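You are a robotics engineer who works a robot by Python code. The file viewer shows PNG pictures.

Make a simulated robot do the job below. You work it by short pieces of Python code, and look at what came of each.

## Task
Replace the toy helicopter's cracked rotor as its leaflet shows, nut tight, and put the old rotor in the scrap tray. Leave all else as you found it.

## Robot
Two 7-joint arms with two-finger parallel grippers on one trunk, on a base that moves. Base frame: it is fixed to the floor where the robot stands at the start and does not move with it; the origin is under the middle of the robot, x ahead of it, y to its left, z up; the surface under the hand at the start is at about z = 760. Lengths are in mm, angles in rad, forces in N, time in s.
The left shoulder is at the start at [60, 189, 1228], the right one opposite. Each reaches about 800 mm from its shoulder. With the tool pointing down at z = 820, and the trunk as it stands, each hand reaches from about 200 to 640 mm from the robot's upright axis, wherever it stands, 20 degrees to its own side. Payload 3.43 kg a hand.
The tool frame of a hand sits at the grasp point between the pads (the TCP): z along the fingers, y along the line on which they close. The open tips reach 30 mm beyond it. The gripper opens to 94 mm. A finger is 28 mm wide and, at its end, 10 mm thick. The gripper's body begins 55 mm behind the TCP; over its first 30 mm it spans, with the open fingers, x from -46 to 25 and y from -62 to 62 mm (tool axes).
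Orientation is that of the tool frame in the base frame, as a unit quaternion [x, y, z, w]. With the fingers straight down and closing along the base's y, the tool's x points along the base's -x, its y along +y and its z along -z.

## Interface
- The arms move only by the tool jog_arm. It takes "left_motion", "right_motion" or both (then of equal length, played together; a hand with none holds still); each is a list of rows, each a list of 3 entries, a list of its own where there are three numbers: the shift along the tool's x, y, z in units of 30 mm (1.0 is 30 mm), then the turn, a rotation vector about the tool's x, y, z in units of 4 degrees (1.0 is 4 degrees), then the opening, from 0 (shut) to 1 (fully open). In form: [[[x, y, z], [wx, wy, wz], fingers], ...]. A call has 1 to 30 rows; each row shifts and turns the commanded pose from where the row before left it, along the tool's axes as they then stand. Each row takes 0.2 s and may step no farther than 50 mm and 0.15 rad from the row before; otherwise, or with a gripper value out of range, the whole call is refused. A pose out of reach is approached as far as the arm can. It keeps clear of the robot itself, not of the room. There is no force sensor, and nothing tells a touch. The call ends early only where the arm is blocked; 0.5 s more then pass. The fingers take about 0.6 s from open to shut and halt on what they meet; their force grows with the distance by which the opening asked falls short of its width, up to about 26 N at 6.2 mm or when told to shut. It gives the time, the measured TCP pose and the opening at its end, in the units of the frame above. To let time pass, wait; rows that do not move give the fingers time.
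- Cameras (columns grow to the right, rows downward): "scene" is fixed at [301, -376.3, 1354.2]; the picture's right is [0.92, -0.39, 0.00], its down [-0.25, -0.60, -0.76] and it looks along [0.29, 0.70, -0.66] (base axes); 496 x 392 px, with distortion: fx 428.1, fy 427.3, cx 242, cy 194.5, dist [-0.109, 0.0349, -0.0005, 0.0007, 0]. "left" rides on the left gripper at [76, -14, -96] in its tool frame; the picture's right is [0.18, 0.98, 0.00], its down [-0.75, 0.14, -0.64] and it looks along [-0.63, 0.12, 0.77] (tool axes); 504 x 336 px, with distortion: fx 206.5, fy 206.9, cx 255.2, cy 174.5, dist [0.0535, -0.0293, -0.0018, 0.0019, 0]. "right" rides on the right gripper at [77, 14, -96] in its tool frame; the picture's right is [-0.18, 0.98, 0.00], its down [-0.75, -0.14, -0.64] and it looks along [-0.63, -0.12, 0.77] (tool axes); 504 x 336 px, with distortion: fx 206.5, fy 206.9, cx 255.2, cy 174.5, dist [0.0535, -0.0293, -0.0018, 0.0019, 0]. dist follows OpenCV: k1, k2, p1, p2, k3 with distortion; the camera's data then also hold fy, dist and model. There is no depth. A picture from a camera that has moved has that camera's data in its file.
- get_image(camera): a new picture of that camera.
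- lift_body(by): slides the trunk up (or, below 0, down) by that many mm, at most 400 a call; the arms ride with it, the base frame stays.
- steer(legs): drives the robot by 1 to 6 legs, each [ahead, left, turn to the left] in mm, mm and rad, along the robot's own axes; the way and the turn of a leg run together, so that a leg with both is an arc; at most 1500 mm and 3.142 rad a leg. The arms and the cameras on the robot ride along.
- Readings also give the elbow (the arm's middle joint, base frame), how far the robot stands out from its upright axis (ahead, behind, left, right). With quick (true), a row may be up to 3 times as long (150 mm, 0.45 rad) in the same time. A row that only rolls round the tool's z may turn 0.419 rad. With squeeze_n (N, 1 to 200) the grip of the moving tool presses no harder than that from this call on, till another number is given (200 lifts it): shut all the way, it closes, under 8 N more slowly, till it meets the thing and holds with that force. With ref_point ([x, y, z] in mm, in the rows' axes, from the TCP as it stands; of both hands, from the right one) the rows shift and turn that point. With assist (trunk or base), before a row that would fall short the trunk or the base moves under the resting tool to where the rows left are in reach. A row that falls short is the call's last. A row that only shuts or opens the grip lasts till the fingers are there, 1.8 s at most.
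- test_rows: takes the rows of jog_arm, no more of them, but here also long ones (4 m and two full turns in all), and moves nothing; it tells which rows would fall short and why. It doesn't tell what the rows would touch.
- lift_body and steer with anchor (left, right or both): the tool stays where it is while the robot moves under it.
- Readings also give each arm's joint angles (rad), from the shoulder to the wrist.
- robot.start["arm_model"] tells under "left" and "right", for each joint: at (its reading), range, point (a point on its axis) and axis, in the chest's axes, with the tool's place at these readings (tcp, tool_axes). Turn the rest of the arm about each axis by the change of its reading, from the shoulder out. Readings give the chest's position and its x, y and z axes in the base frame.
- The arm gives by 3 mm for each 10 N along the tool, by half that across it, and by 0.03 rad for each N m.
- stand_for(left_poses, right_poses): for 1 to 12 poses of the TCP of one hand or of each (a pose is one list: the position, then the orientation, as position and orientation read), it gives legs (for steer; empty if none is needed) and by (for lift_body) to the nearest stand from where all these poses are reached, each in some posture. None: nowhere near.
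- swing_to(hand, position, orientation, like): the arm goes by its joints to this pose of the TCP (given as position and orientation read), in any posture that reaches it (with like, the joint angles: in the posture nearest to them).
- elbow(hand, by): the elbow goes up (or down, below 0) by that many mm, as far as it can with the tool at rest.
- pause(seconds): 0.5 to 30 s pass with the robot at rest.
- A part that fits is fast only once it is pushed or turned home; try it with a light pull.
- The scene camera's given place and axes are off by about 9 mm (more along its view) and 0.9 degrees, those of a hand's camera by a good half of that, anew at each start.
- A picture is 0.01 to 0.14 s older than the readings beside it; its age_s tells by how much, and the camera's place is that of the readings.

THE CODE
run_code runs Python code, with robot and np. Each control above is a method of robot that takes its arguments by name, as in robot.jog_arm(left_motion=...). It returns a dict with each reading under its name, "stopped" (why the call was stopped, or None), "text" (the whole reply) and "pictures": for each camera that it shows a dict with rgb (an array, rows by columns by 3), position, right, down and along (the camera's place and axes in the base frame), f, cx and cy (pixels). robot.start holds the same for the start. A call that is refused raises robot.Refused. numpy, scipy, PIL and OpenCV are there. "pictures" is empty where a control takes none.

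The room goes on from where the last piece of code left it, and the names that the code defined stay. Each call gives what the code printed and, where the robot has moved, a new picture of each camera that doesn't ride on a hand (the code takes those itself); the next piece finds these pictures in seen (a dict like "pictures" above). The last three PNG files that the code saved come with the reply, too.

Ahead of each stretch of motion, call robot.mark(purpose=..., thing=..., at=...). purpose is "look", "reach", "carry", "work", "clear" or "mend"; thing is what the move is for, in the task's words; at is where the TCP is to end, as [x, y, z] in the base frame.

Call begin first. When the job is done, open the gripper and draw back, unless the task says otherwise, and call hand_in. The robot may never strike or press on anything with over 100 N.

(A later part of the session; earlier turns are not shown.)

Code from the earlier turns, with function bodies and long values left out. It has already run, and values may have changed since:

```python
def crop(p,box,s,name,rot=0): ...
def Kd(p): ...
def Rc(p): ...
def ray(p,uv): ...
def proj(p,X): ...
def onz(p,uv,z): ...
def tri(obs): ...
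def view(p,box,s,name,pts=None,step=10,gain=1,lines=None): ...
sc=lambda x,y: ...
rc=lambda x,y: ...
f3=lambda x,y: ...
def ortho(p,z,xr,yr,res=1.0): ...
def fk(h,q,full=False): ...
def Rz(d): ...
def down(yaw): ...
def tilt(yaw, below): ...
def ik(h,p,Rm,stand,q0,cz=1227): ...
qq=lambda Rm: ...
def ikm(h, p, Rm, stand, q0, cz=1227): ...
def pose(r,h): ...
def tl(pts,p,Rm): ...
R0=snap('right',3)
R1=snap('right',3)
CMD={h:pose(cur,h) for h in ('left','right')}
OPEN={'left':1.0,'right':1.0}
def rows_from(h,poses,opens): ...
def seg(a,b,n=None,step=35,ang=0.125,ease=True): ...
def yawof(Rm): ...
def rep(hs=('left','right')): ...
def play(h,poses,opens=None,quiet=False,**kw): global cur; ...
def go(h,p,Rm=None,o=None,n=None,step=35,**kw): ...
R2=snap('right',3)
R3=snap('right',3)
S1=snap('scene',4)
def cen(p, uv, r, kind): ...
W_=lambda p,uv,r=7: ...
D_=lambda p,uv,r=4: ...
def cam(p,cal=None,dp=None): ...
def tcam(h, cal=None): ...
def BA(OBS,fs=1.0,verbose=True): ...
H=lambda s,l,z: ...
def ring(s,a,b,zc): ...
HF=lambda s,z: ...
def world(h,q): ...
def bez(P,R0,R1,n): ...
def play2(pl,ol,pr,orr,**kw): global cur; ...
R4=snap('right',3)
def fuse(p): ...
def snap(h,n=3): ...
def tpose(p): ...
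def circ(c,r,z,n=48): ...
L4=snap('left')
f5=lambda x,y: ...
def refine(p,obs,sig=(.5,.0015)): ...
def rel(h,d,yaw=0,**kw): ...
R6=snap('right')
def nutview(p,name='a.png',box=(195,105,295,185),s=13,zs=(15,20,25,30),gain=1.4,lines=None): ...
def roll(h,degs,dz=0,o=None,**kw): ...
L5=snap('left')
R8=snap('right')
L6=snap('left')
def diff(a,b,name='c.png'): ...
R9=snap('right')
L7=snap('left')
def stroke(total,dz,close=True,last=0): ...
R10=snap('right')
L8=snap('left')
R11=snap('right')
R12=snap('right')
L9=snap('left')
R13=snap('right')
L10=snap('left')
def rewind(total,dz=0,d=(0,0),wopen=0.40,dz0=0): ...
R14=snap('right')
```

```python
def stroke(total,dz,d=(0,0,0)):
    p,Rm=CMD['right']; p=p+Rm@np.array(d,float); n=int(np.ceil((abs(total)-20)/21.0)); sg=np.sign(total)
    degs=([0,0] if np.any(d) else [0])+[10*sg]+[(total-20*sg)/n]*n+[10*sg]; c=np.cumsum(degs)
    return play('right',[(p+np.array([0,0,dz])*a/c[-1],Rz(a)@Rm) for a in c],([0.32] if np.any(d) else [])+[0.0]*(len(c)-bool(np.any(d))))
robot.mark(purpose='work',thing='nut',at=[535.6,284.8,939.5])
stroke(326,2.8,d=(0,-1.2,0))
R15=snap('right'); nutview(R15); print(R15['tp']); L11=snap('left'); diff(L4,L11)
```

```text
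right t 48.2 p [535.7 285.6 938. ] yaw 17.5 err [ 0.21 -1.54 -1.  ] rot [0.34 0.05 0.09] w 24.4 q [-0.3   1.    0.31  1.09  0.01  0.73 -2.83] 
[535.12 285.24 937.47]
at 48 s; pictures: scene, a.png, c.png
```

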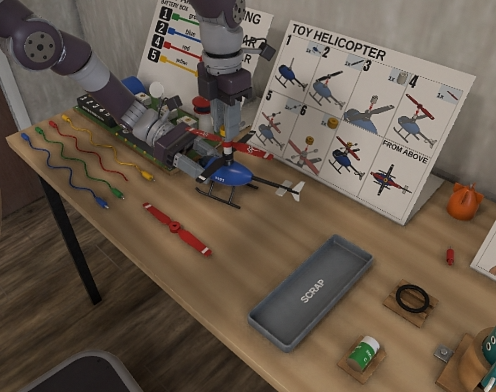

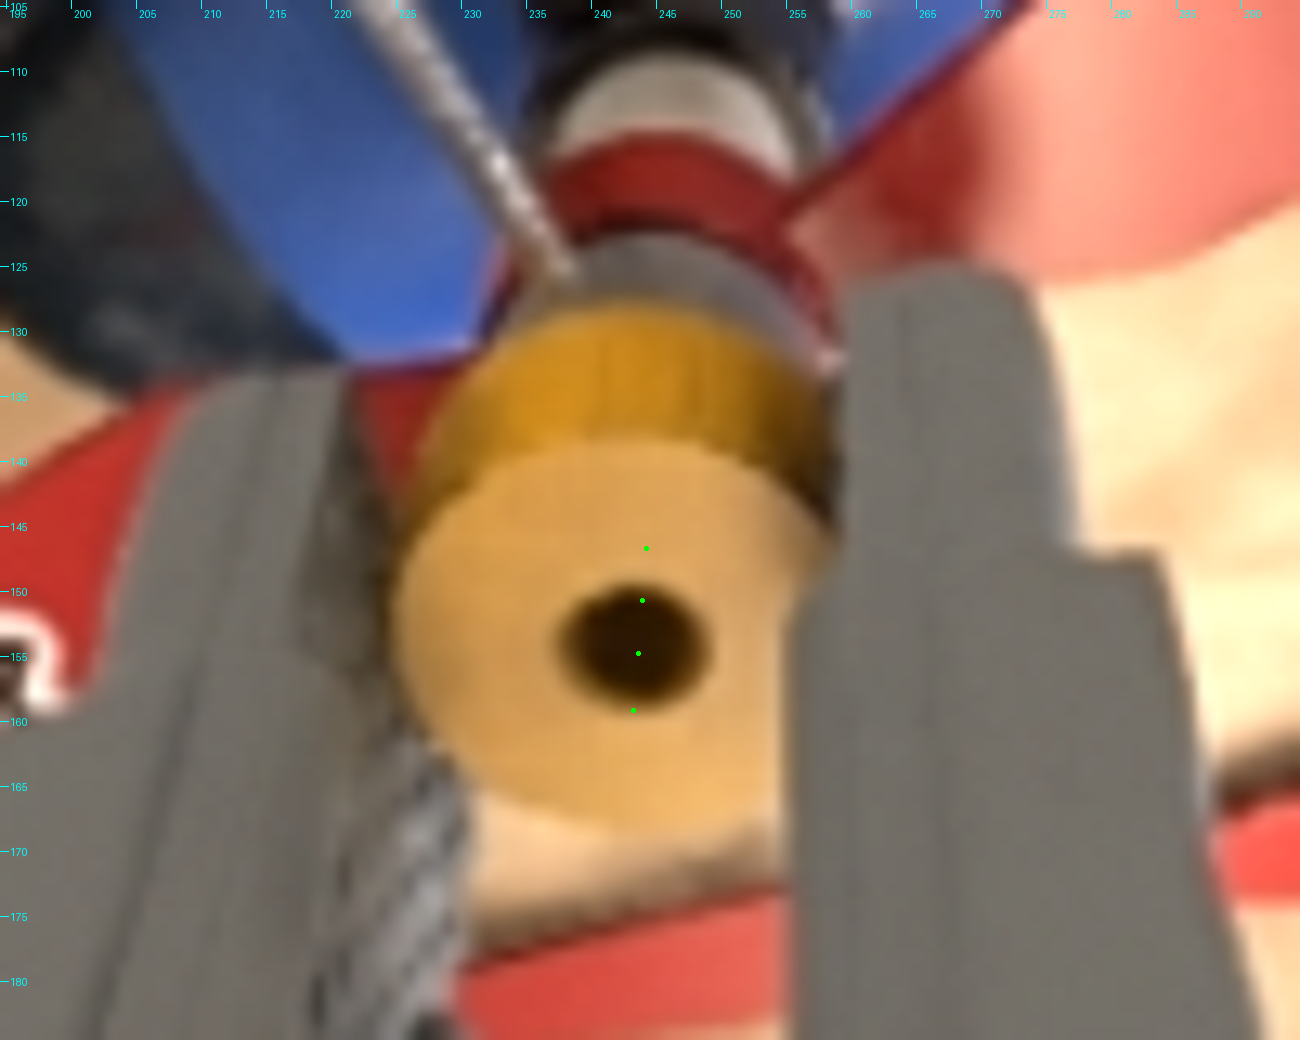

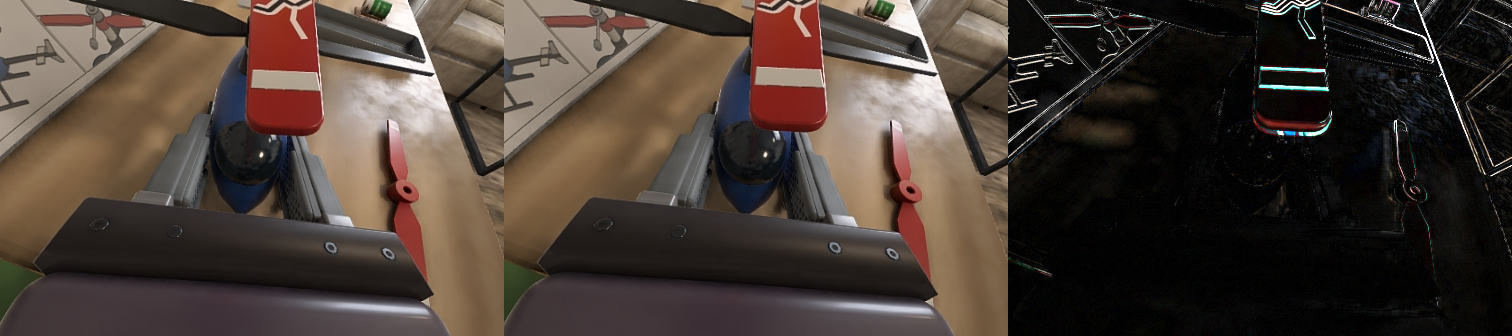

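```python
def blade(p): return np.array(cen(p,(285,78),40,'w'))
def edges(p,u0=243,u1=247):
    c=p['rgb'][:,u0:u1].astype(float).mean(1); g=c[:,1]; d=np.diff(g)
    def pk(a,b,sg):
        s=sg*d[a:b]; i=int(np.argmax(s))+a; w=np.clip(sg*d[i-2:i+3],0,None); return (w*np.arange(i-2,i+3)).sum()/w.sum()+.5
    return round(pk(108,120,-1),2),round(pk(156,164,1),2)
for p in (L4,L5,L6,L7,L8,L9,L10,L11): print(p['id'],blade(p)-blade(L4))
for p in (R6,R8,R9,R10,R11,R12,R13,R14,R15): e=edges(p,241,244); print(p['id'],e,round(e[1]-e[0],2))
robot.mark(purpose='work',thing='nut',at=[535.4,285.2,941])
rewind(-326,dz=-1.5)
R16=snap('right'); nutview(R16,'b.png'); print(R16['tp'],edges(R16,241,244),blade(snap('left'))-blade(L4))
stroke(326,3.0)
R17=snap('right'); nutview(R17); print(R17['tp'],edges(R17,241,244),blade(snap('left'))-blade(L4))
```

```text
11 [0. 0.]
15 [-0.02 -0.92]
17 [ 0.39 -5.65]
19 [-0.23 -0.01]
21 [ 0.08 -4.35]
24 [-0.42 -4.64]
26 [ 0.15 -6.86]
29 [-0.76 -3.16]
13 (np.float64(117.29), np.float64(159.55)) 42.26
16 (np.float64(116.97), np.float64(159.33)) 42.36
18 (np.float64(117.17), np.float64(159.63)) 42.46
20 (np.float64(116.96), np.float64(159.54)) 42.58
22 (np.float64(116.54), np.float64(159.79)) 43.25
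23 (np.float64(115.71), np.float64(159.35)) 43.64
25 (np.float64(115.71), np.float64(159.36)) 43.65
27 (np.float64(115.44), np.float64(158.98)) 43.54
28 (np.float64(115.16), np.float64(158.51)) 43.35
right t 52.4 p [534.9 285.1 938.2] yaw 51.2 err [-0.59 -2.04  0.7 ] rot [-0.25  0.26 -0.22] w 38.3 q [-0.3   1.02  0.28  1.1   0.    0.74  2.87] 
[534.73 284.98 938.47] (np.float64(113.82), np.float64(157.33)) [-0.81 -0.38]
right t 56.6 p [536.  284.1 941.5] yaw 17.6 err [ 0.51 -3.04  1.  ] rot [-0.13  0.1   0.21] w 24.6 q [-0.3   1.    0.3   1.09 -0.    0.75 -2.83] 
[536.   284.18 941.46] (np.float64(113.32), np.float64(157.95)) [-0.51 -2.19]
at 57 s; pictures: scene, b.png, a.png
```

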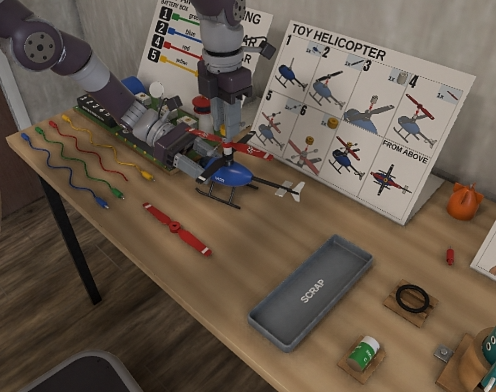

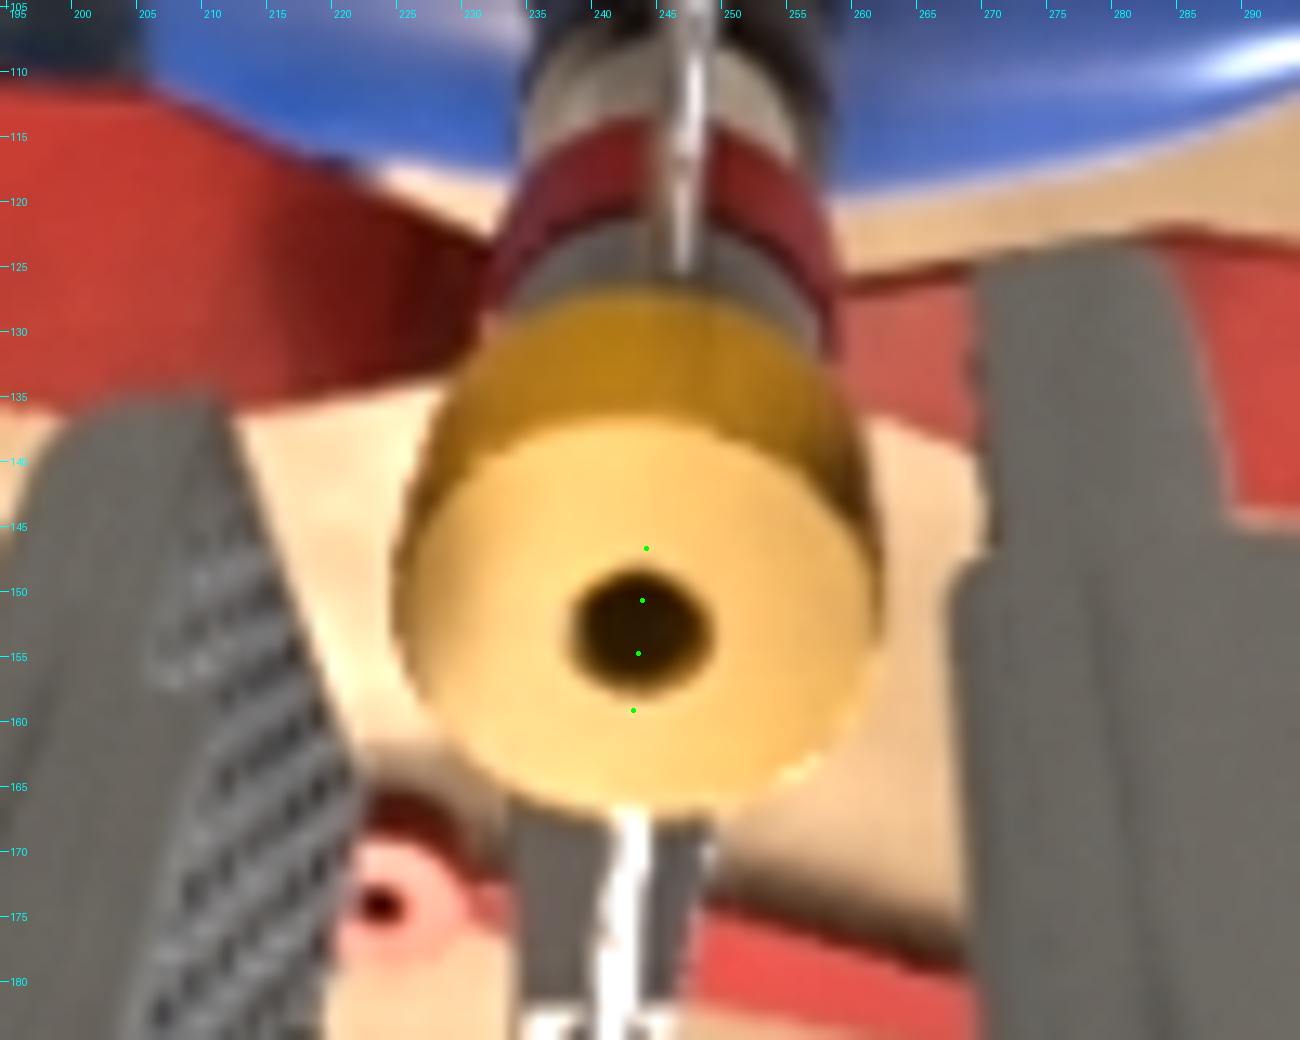

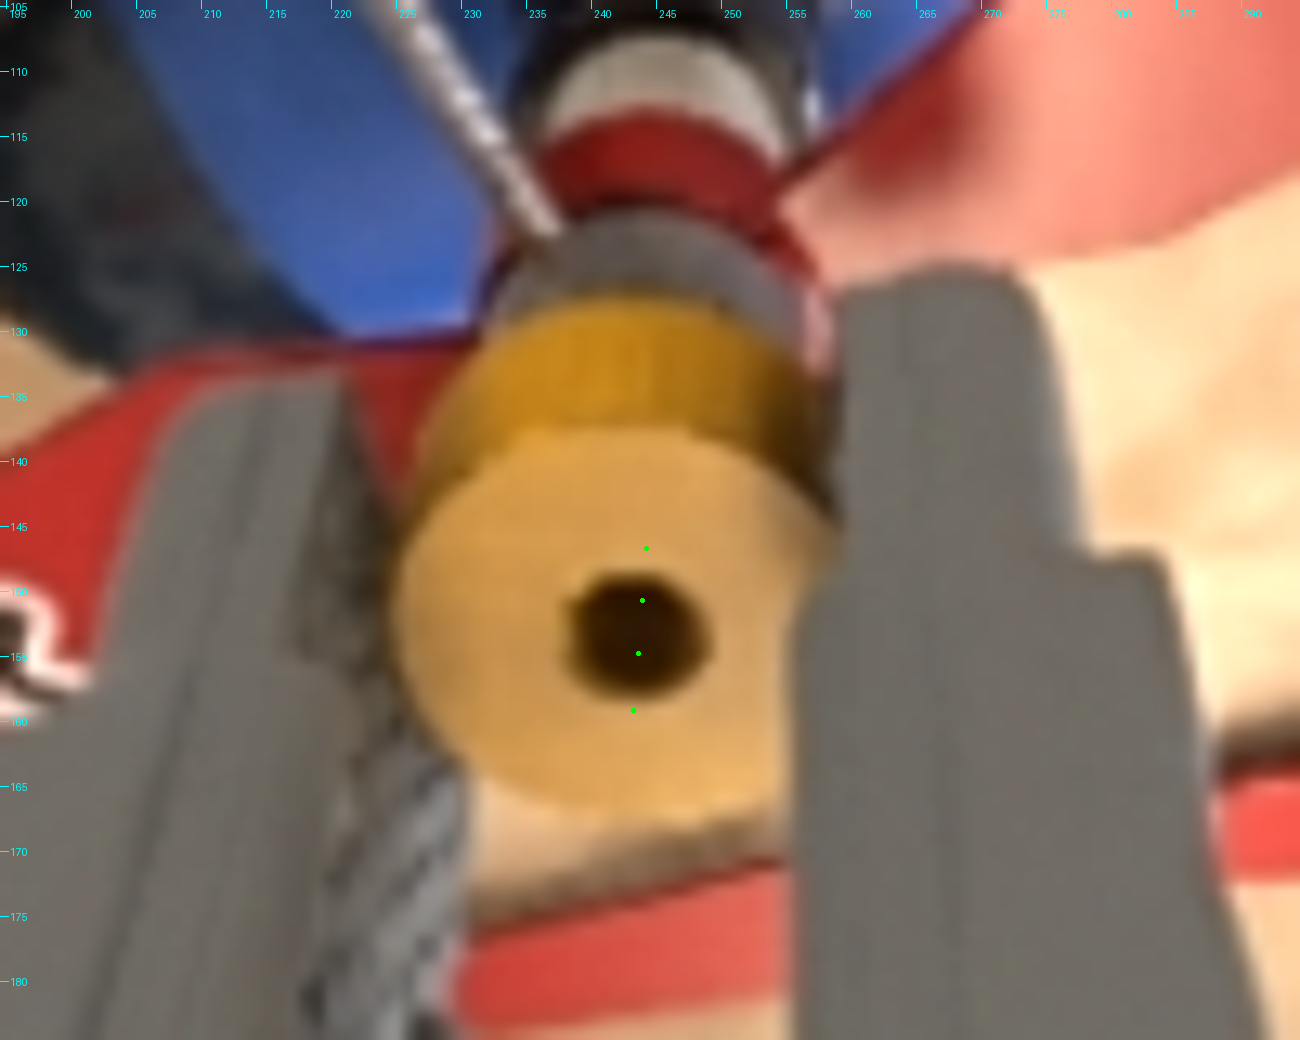

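```python
robot.mark(purpose='carry',thing='nut',at=[535.4,285.0,945])
rel('right',[0,0,-3.5],n=2)
R18=snap('right'); nutview(R18); print(R18['tp'],edges(R18,241,244),blade(snap('left'))-blade(L4))
```

```text
right t 57.4 p [535.9 284.7 945. ] yaw 17.4 err [ 0.41 -2.44  1.  ] rot [-0.15  0.21 -0.02] w 24.6 q [-0.3   0.99  0.3   1.09 -0.    0.76 -2.82] 
[535.7  284.12 944.6 ] (np.float64(112.05), np.float64(157.99)) [-0.64 -1.59]
at 57 s; pictures: scene, a.png
```

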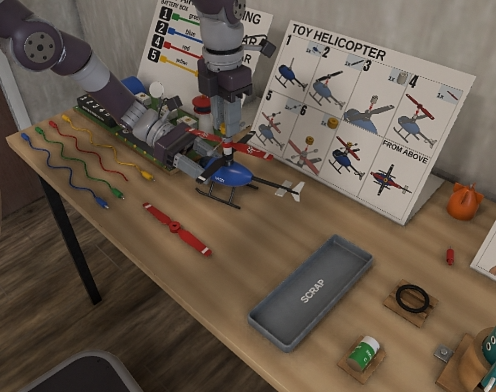

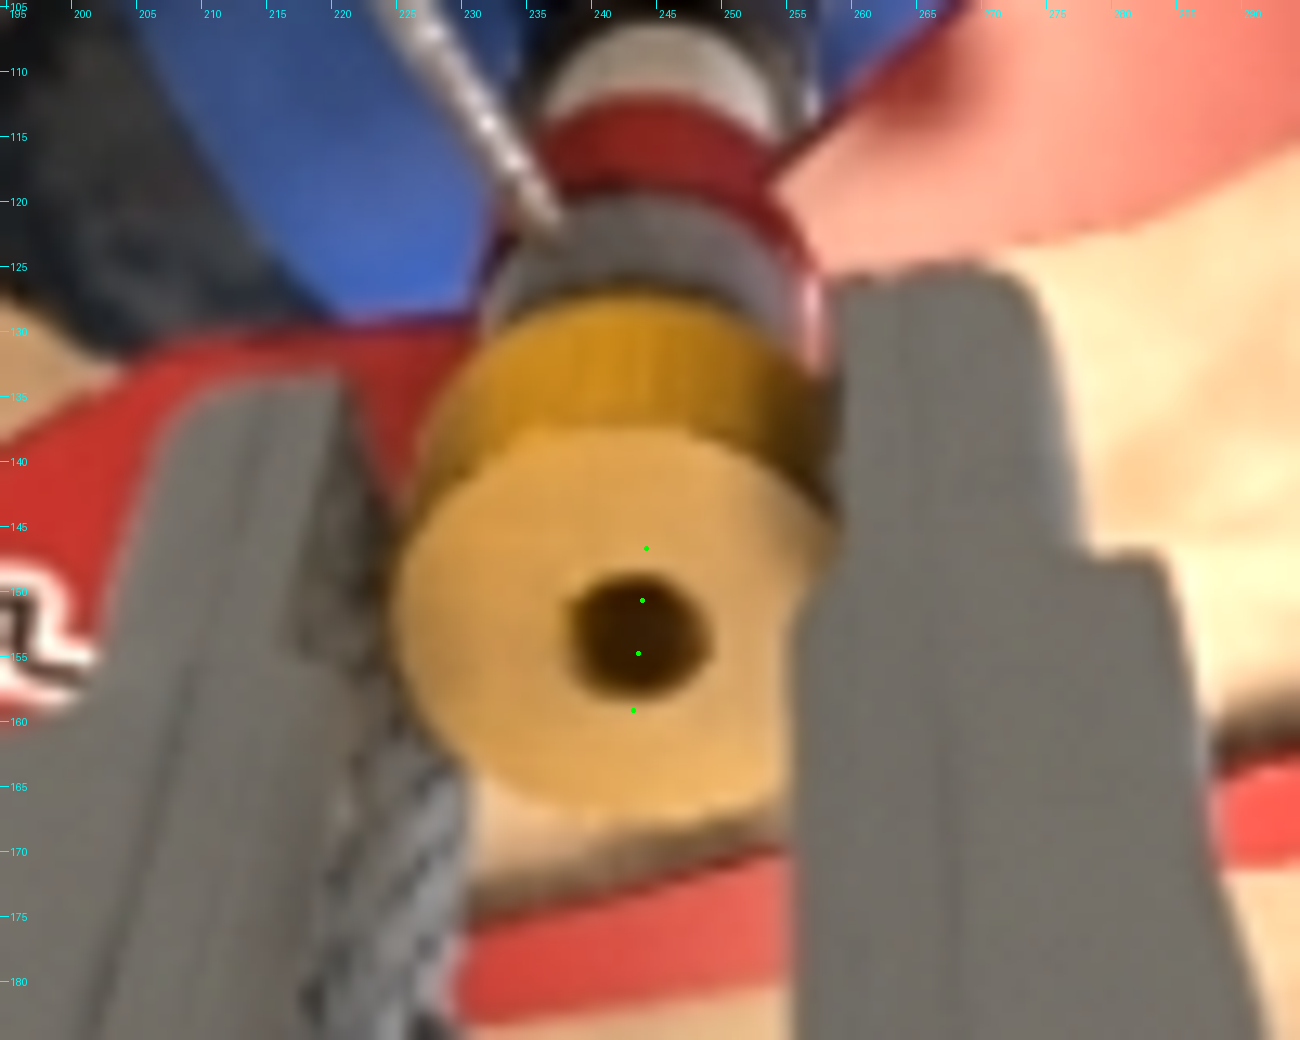

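```python
T=tcam('right')
for uv in (f3(272,728),f3(1108,634),f3(158,902),f3(1212,822),f3(1190,860),f3(200,918),f3(1240,655)):
    o,v=ray(T,uv); print(np.round(uv),'x=25:',o+v*(25-o[0])/v[0],' z=-55:',o+v*(-55-o[2])/v[2])
TR={}
for n,obs in {'c1':[(S1,f3(1005,704)),(R0,f3(858,622)),(R4,f3(1252,357))],'c2':[(S1,f3(745,950)),(R0,f3(675,394)),(R1,f3(165,342)),(R2,f3(257,377))],
              'c3':[(S1,f3(860,1047)),(R0,f3(575,465)),(R1,f3(42,388)),(R2,f3(205,472))],'c4':[(S1,f3(1119,768)),(R0,f3(777,659)),(R4,f3(1375,425)),(R2,f3(548,638))]}.items():
    TR[n],e=tri([(cam(p),uv) for p,uv in obs]); print(n,TR[n],e)
print('fin',tri([(cam(S1),sc(1285,715)),(cam(R2),f3(666,606)),(cam(R3),f3(864,591))]))
S2=snap('scene',3)
ortho(cam(S2),759,(300,760),(-140,420),0.45).save('a.png')
```

```text
[ 90. 242.] x=25: [ 25.   -43.86 -55.76]  z=-55: [ 23.99 -45.15 -55.  ]
[369. 211.] x=25: [ 25.    45.85 -55.6 ]  z=-55: [ 24.21  46.21 -55.  ]
[ 52. 300.] x=25: [ 25.   -43.74 -73.65]  z=-55: [ -20.39 -101.18  -55.  ]
[404. 274.] x=25: [ 25.    45.95 -73.37]  z=-55: [-19.14  66.12 -55.  ]
[396. 286.] x=25: [ 25.    43.24 -75.85]  z=-55: [-31.58  66.15 -55.  ]
[ 66. 306.] x=25: [ 25.   -38.05 -75.18]  z=-55: [-27.92 -99.24 -55.  ]
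[413. 218.] x=25: [ 25.    55.34 -59.35]  z=-55: [ 18.66  59.38 -55.  ]
c1 [662.97  72.84 771.63] [2.5, 2.7, 1.8]
c2 [442.43 -19.22 766.55] [4.0, 2.8, 2.1, 0.4]
c3 [472.68 -95.14 776.77] [0.8, 0.2, 1.5, 0.8]
c4 [689.76  -2.07 778.58] [0.4, 0.9, 1.3, 1.8]
fin (array([630.98, 150.82, 853.03]), [0.2, 0.5, 0.5])
at 57 s; pictures: a.png
```

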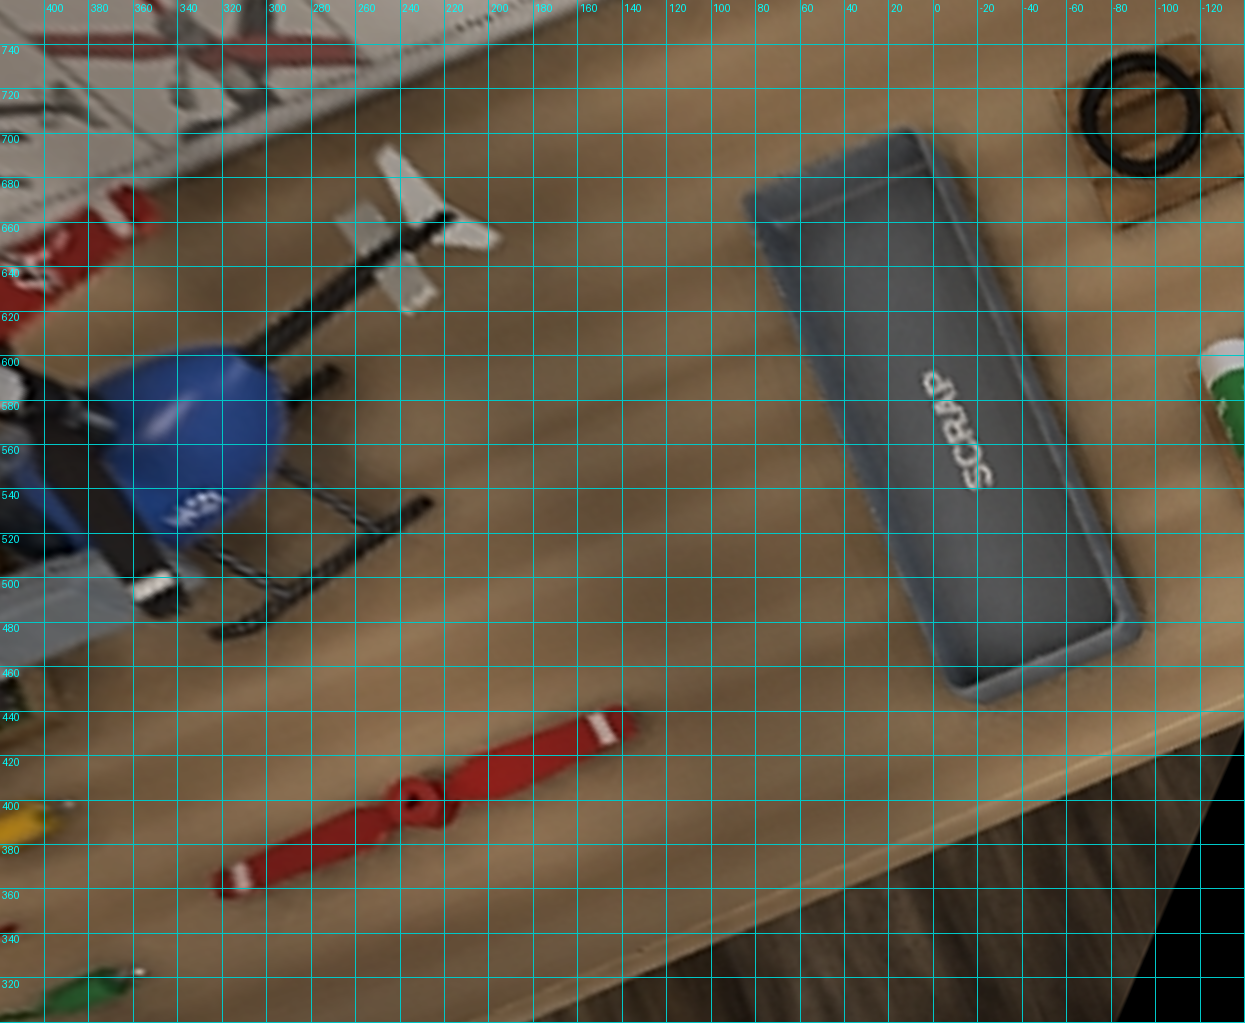

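```python
CM=CMD['right'][0][:2].copy(); print('mast in command coords',CM)
def path(h,P,yaw1,n,turn=(0.1,0.9),speed=None):
    """flowing path: smoothed polyline P (from the commanded pose), yaw turned by yaw1 degrees on the way"""
    p0,R0=CMD[h]; P=[p0]+[np.array(p,float) for p in P]
    pts=[P[0]]
    for i in range(1,len(P)-1):
        a,b,c=P[i-1],P[i],P[i+1]; r=min(28,np.linalg.norm(b-a)*.48,np.linalg.norm(c-b)*.48)
        s=b+(a-b)/np.linalg.norm(a-b)*r; e=b+(c-b)/np.linalg.norm(c-b)*r
        pts+=[(1-t)**2*s+2*t*(1-t)*b+t*t*e for t in np.linspace(0,1,9)]
    pts.append(P[-1]); pts=np.array(pts); Ls=np.r_[0,np.cumsum(np.linalg.norm(np.diff(pts,axis=0),axis=1))]
    v=np.ones(n); 
    if speed is None: speed=([.3,.6],[.7,.4,.18])
    v[:len(speed[0])]=speed[0]; v[n-len(speed[1]):]=speed[1]
    s=np.cumsum(v)/v.sum(); k=np.clip((np.arange(1,n+1)/n-turn[0])/(turn[1]-turn[0]),0,1)
    return [(np.array([np.interp(t*Ls[-1],Ls,pts[:,j]) for j in range(3)]),Rz(yaw1*kk)@R0) for t,kk in zip(s,k)]
def chk(h,poses):
    r=np.array([[np.linalg.norm(a)*30,np.linalg.norm(b)*4] for a,b,c in rows_from(h,poses,[0]*len(poses))]); print('max step',r.max(0),len(poses)); 
NP=np.array([508,152.])
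ps=path('right',[np.r_[CM,975],np.r_[NP,960],np.r_[NP,793.3]],-110,17,turn=(0.1,0.9)); chk('right',ps)
for p,Rm in ps: print(p,round(yawof(Rm)))
```

```text
mast in command coords [535.49 287.14]
max step [22.62  8.09] 17
[535.49 287.14 950.79] 17
[535.41 286.74 964.33] 15
[531.85 269.28 973.02] 7
[527.37 247.24 970.57] 359
[522.89 225.21 968.13] 351
[518.41 203.17 965.68] 343
[513.93 181.14 963.23] 335
[509.78 160.74 955.5 ] 326
[508.04 152.22 935.34] 318
[508.   152.   912.73] 310
[508.   152.   890.11] 302
[508.   152.   867.49] 294
[508.   152.   844.87] 286
[508.   152.   822.25] 278
[508.   152.   806.42] 270
[508.   152.   797.37] 267
[508.  152.  793.3] 267
at 57 s; pictures: none, as the robot has not moved
```

```python
NP=np.array([512,145.])
ps=path('right',[np.r_[CM,975],np.r_[NP,960],np.r_[NP,793.3]],-110,17,turn=(0.1,0.9))
robot.mark(purpose='carry',thing='nut',at=[512,145,794])
play('right',ps)
R19=snap('right'); nutview(R19); print(R19['tp'])
view(R19,(0,0,504,336),3,'b.png',step=20)
```

```text
right t 61.6 p [510.8 140.8 794. ] yaw 267.7 err [-1.2 -4.2  0.7] rot [-0.16  0.17  0.33] w 24.6 q [-0.05  1.17  0.47  1.2  -0.01  0.31 -1.15] 
[511.03 141.58 793.63]
at 62 s; pictures: scene, a.png, b.png
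```

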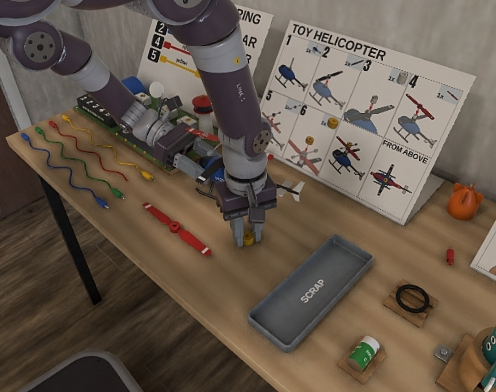

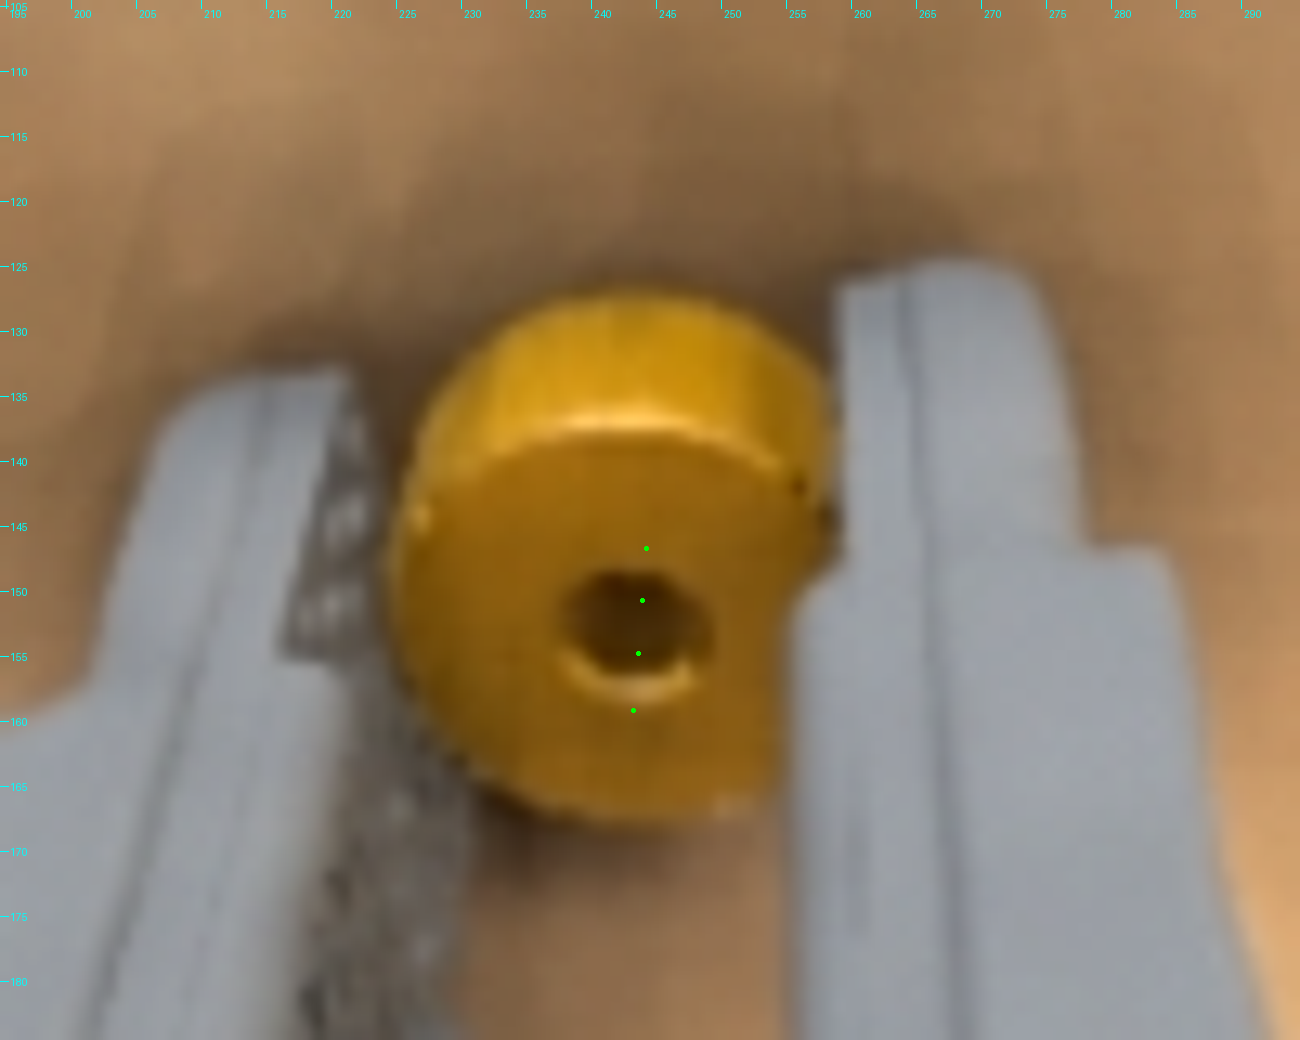

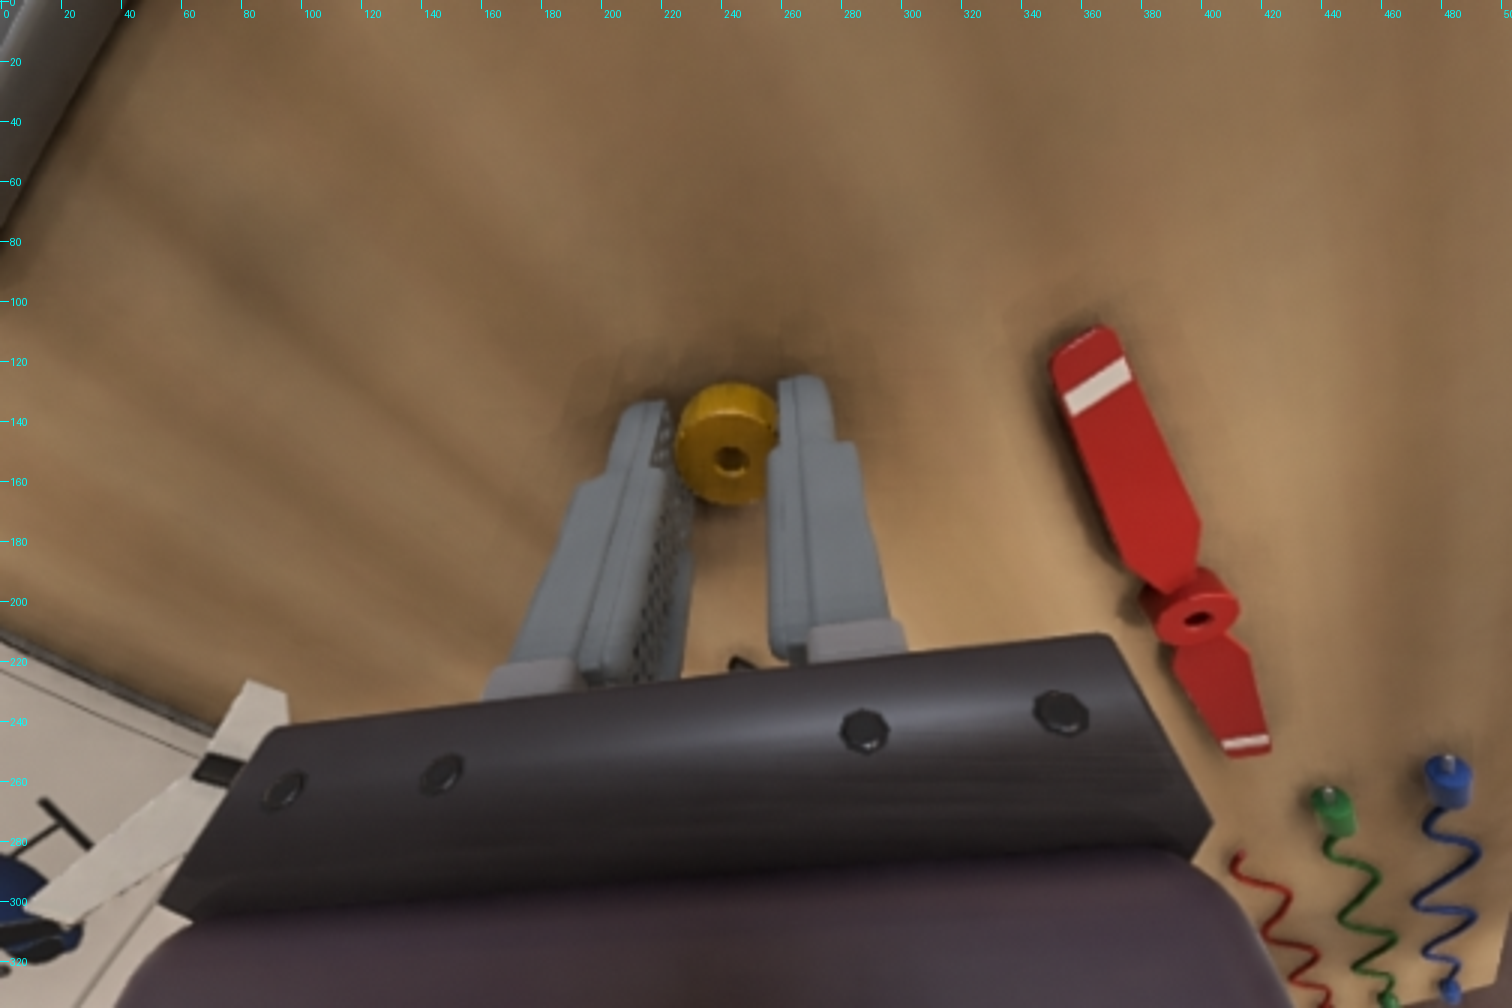

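```python
robot.mark(purpose='clear',thing='nut',at=[511,142,794])
play('right',[CMD['right']],[0.42])
R20=snap('right'); NUTCMD=CMD['right']
print('hole before/after',cen(R19,(243,152.5),7,'d'),cen(R20,(243,152.5),7,'d'))
nutview(R20,'b.png')
robot.mark(purpose='reach',thing='flybar',at=[535.5,285,950])
ps=path('right',[np.r_[NP,965],np.r_[CM,965],np.r_[CM,945]],215.3-yawof(CMD['right'][1]),13,turn=(0.2,0.9),speed=([.4,.8],[.7,.4])); chk('right',ps)
play('right',ps,0.44)
R21=snap('right'); nutview(R21,box=(195,90,295,170),zs=(30,35,40,45,50,55)); print(R21['tp'])
view(R21,(0,0,504,336),3,'c.png',step=20)
```

```text
right t 62.3 p [511.3 140.8 793.3] yaw 267.2 err [-0.7 -4.2  0. ] rot [-0.24  0.25 -0.24] w 39.4 q [-0.05  1.17  0.47  1.19 -0.01  0.31 -1.15] 
hole before/after (np.float64(243.31583118684367), np.float64(152.17792748167227)) (np.float64(243.31124282790884), np.float64(151.18488354587072))
max step [28.45  5.73] 13
right t 65.4 p [535.3 288.6 946.5] yaw 215.3 err [-0.19  1.46  1.5 ] rot [-0.03  0.11 -0.02] w 40.3 q [-0.3   1.01  0.28  1.11  0.    0.75  0.01] 
[535.14 288.39 946.23]
at 65 s; pictures: scene, b.png, a.png, c.png
```

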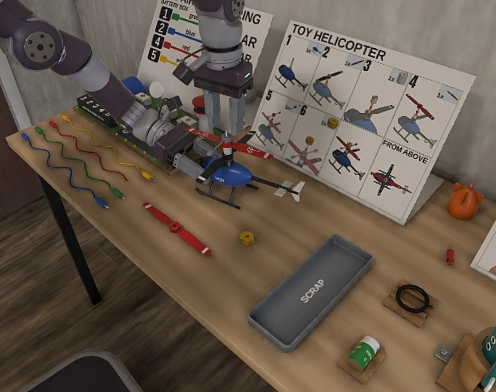

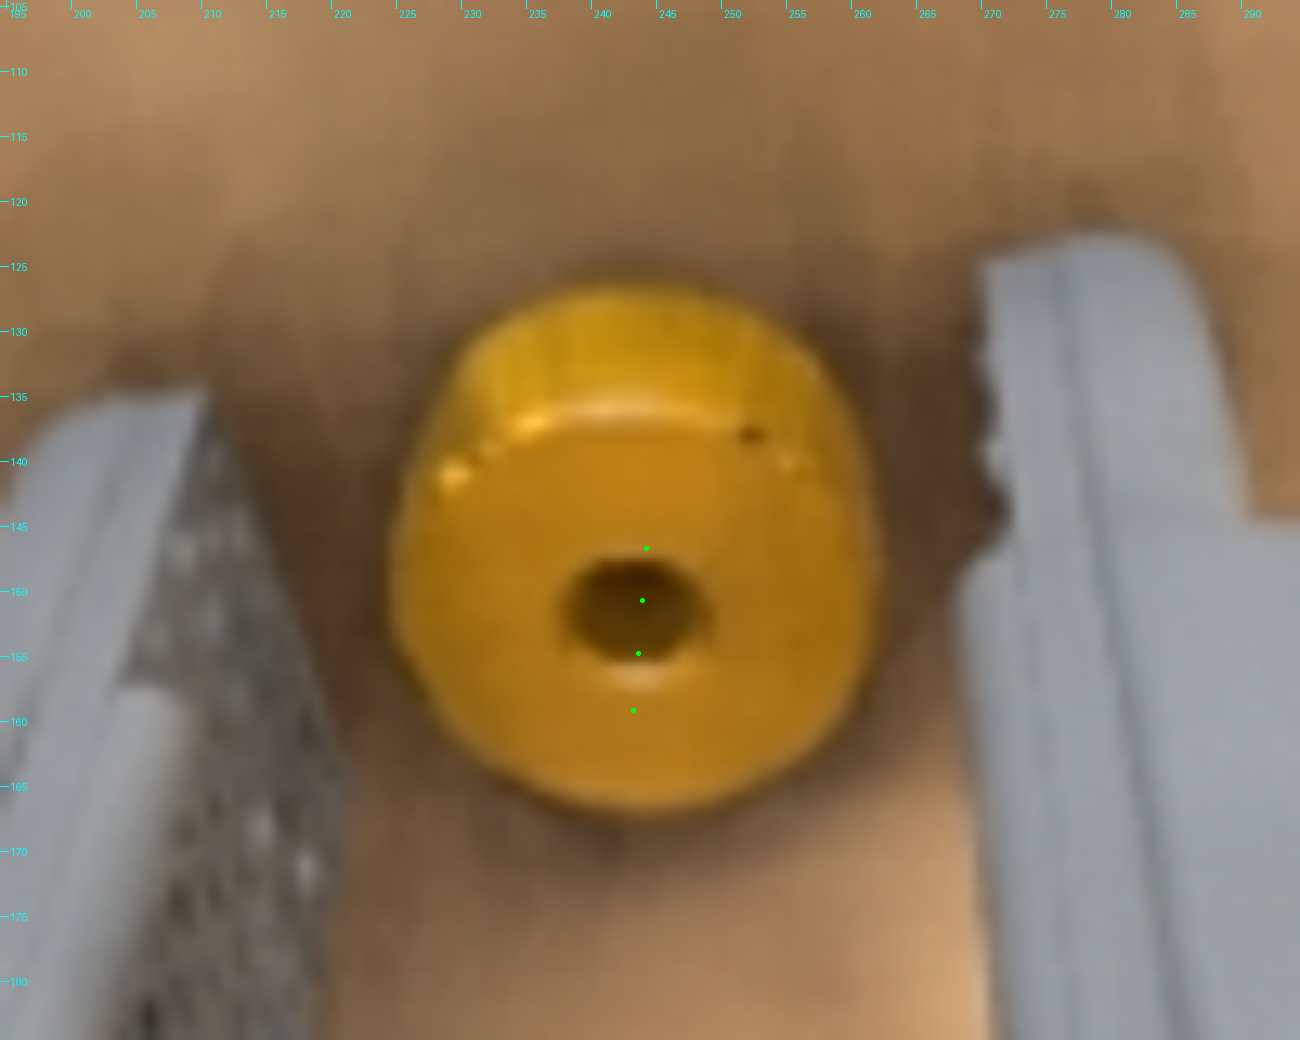

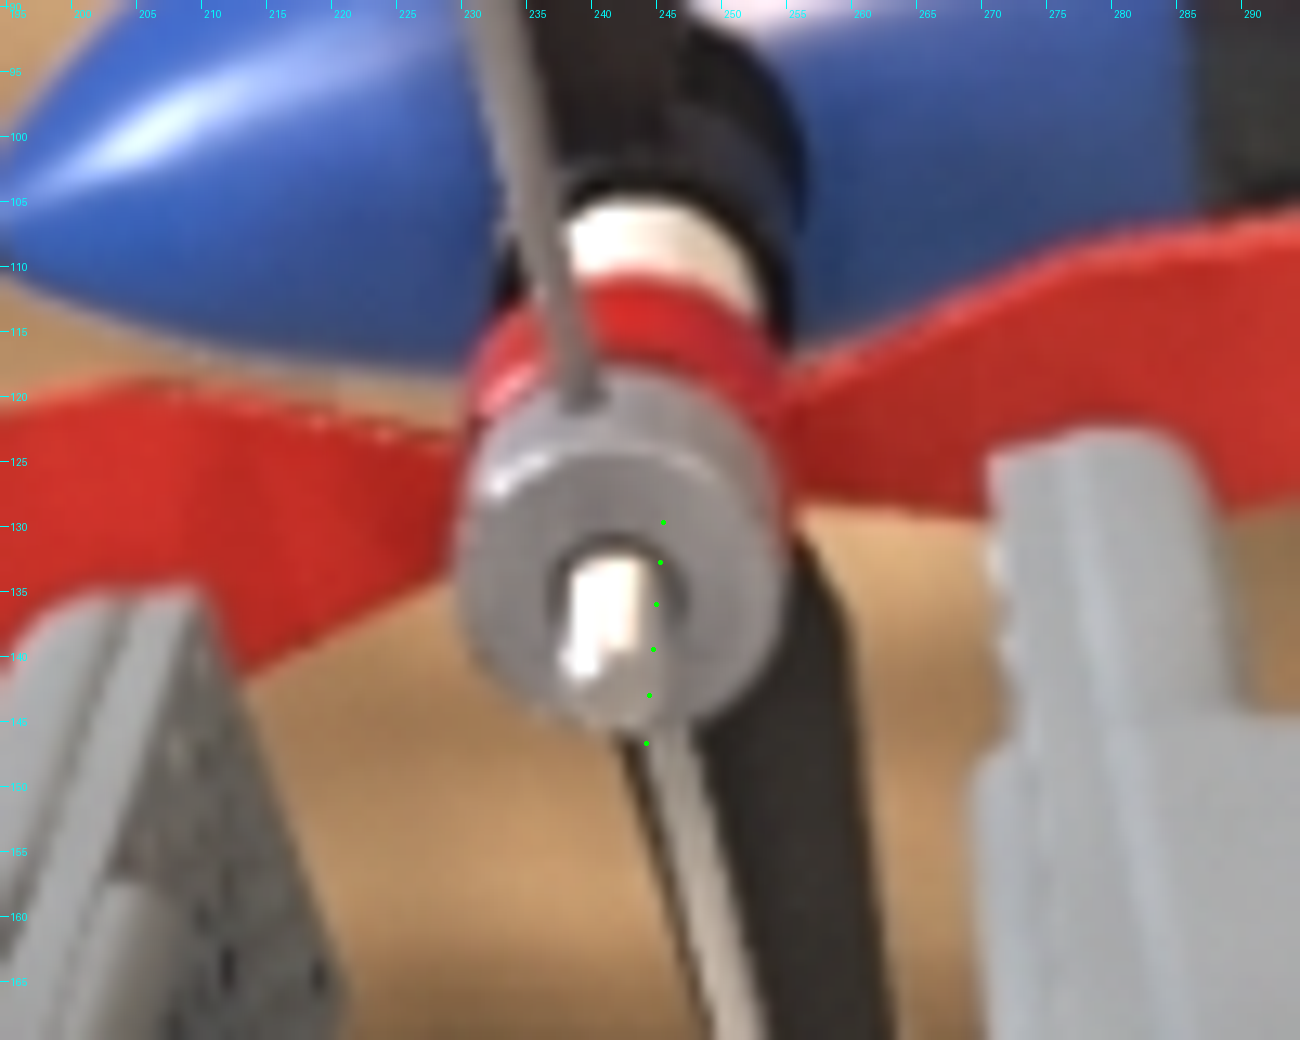

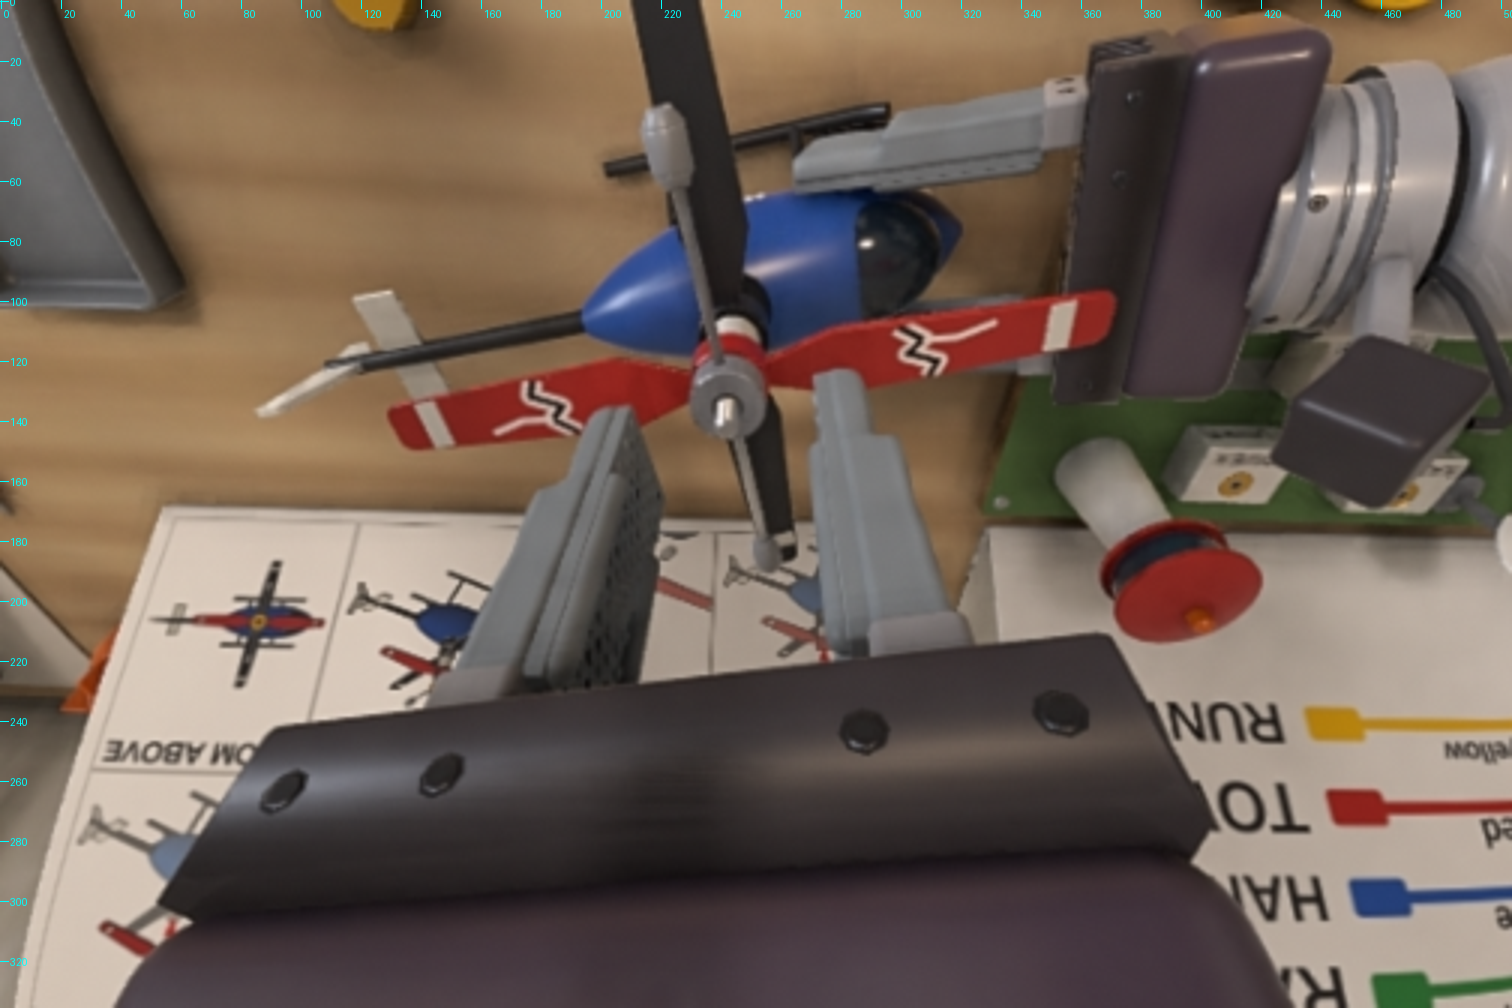

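```python
def tcirc(x,y,z,r,n=48): return proj(tcam('right'),circ((x,y),r,z,n))
robot.mark(purpose='reach',thing='flybar',at=[536.3,286,922])
rel('right',[0.1,-1.8,24],n=4,o=0.38)
R22=snap('right'); print(R22['tp'])
z0=R22['tp'][2]-901.2
nutview(R22,lines=[tcirc(0,0,z0,10),tcirc(0,0,z0,3.6),tcirc(0,0,z0+11,10),tcirc(0,0,z0+21,11),tcirc(0,0,z0-10,2.5)])
```

```text
right t 66.8 p [537.2 284.  922.1] yaw 215.2 err [ 0.75 -1.62  1.1 ] rot [-0.03  0.47 -0.13] w 35.7 q [-0.29  1.07  0.28  1.07  0.    0.73  0.  ] 
[536.75 284.64 922.98]
at 67 s; pictures: scene, a.png
```

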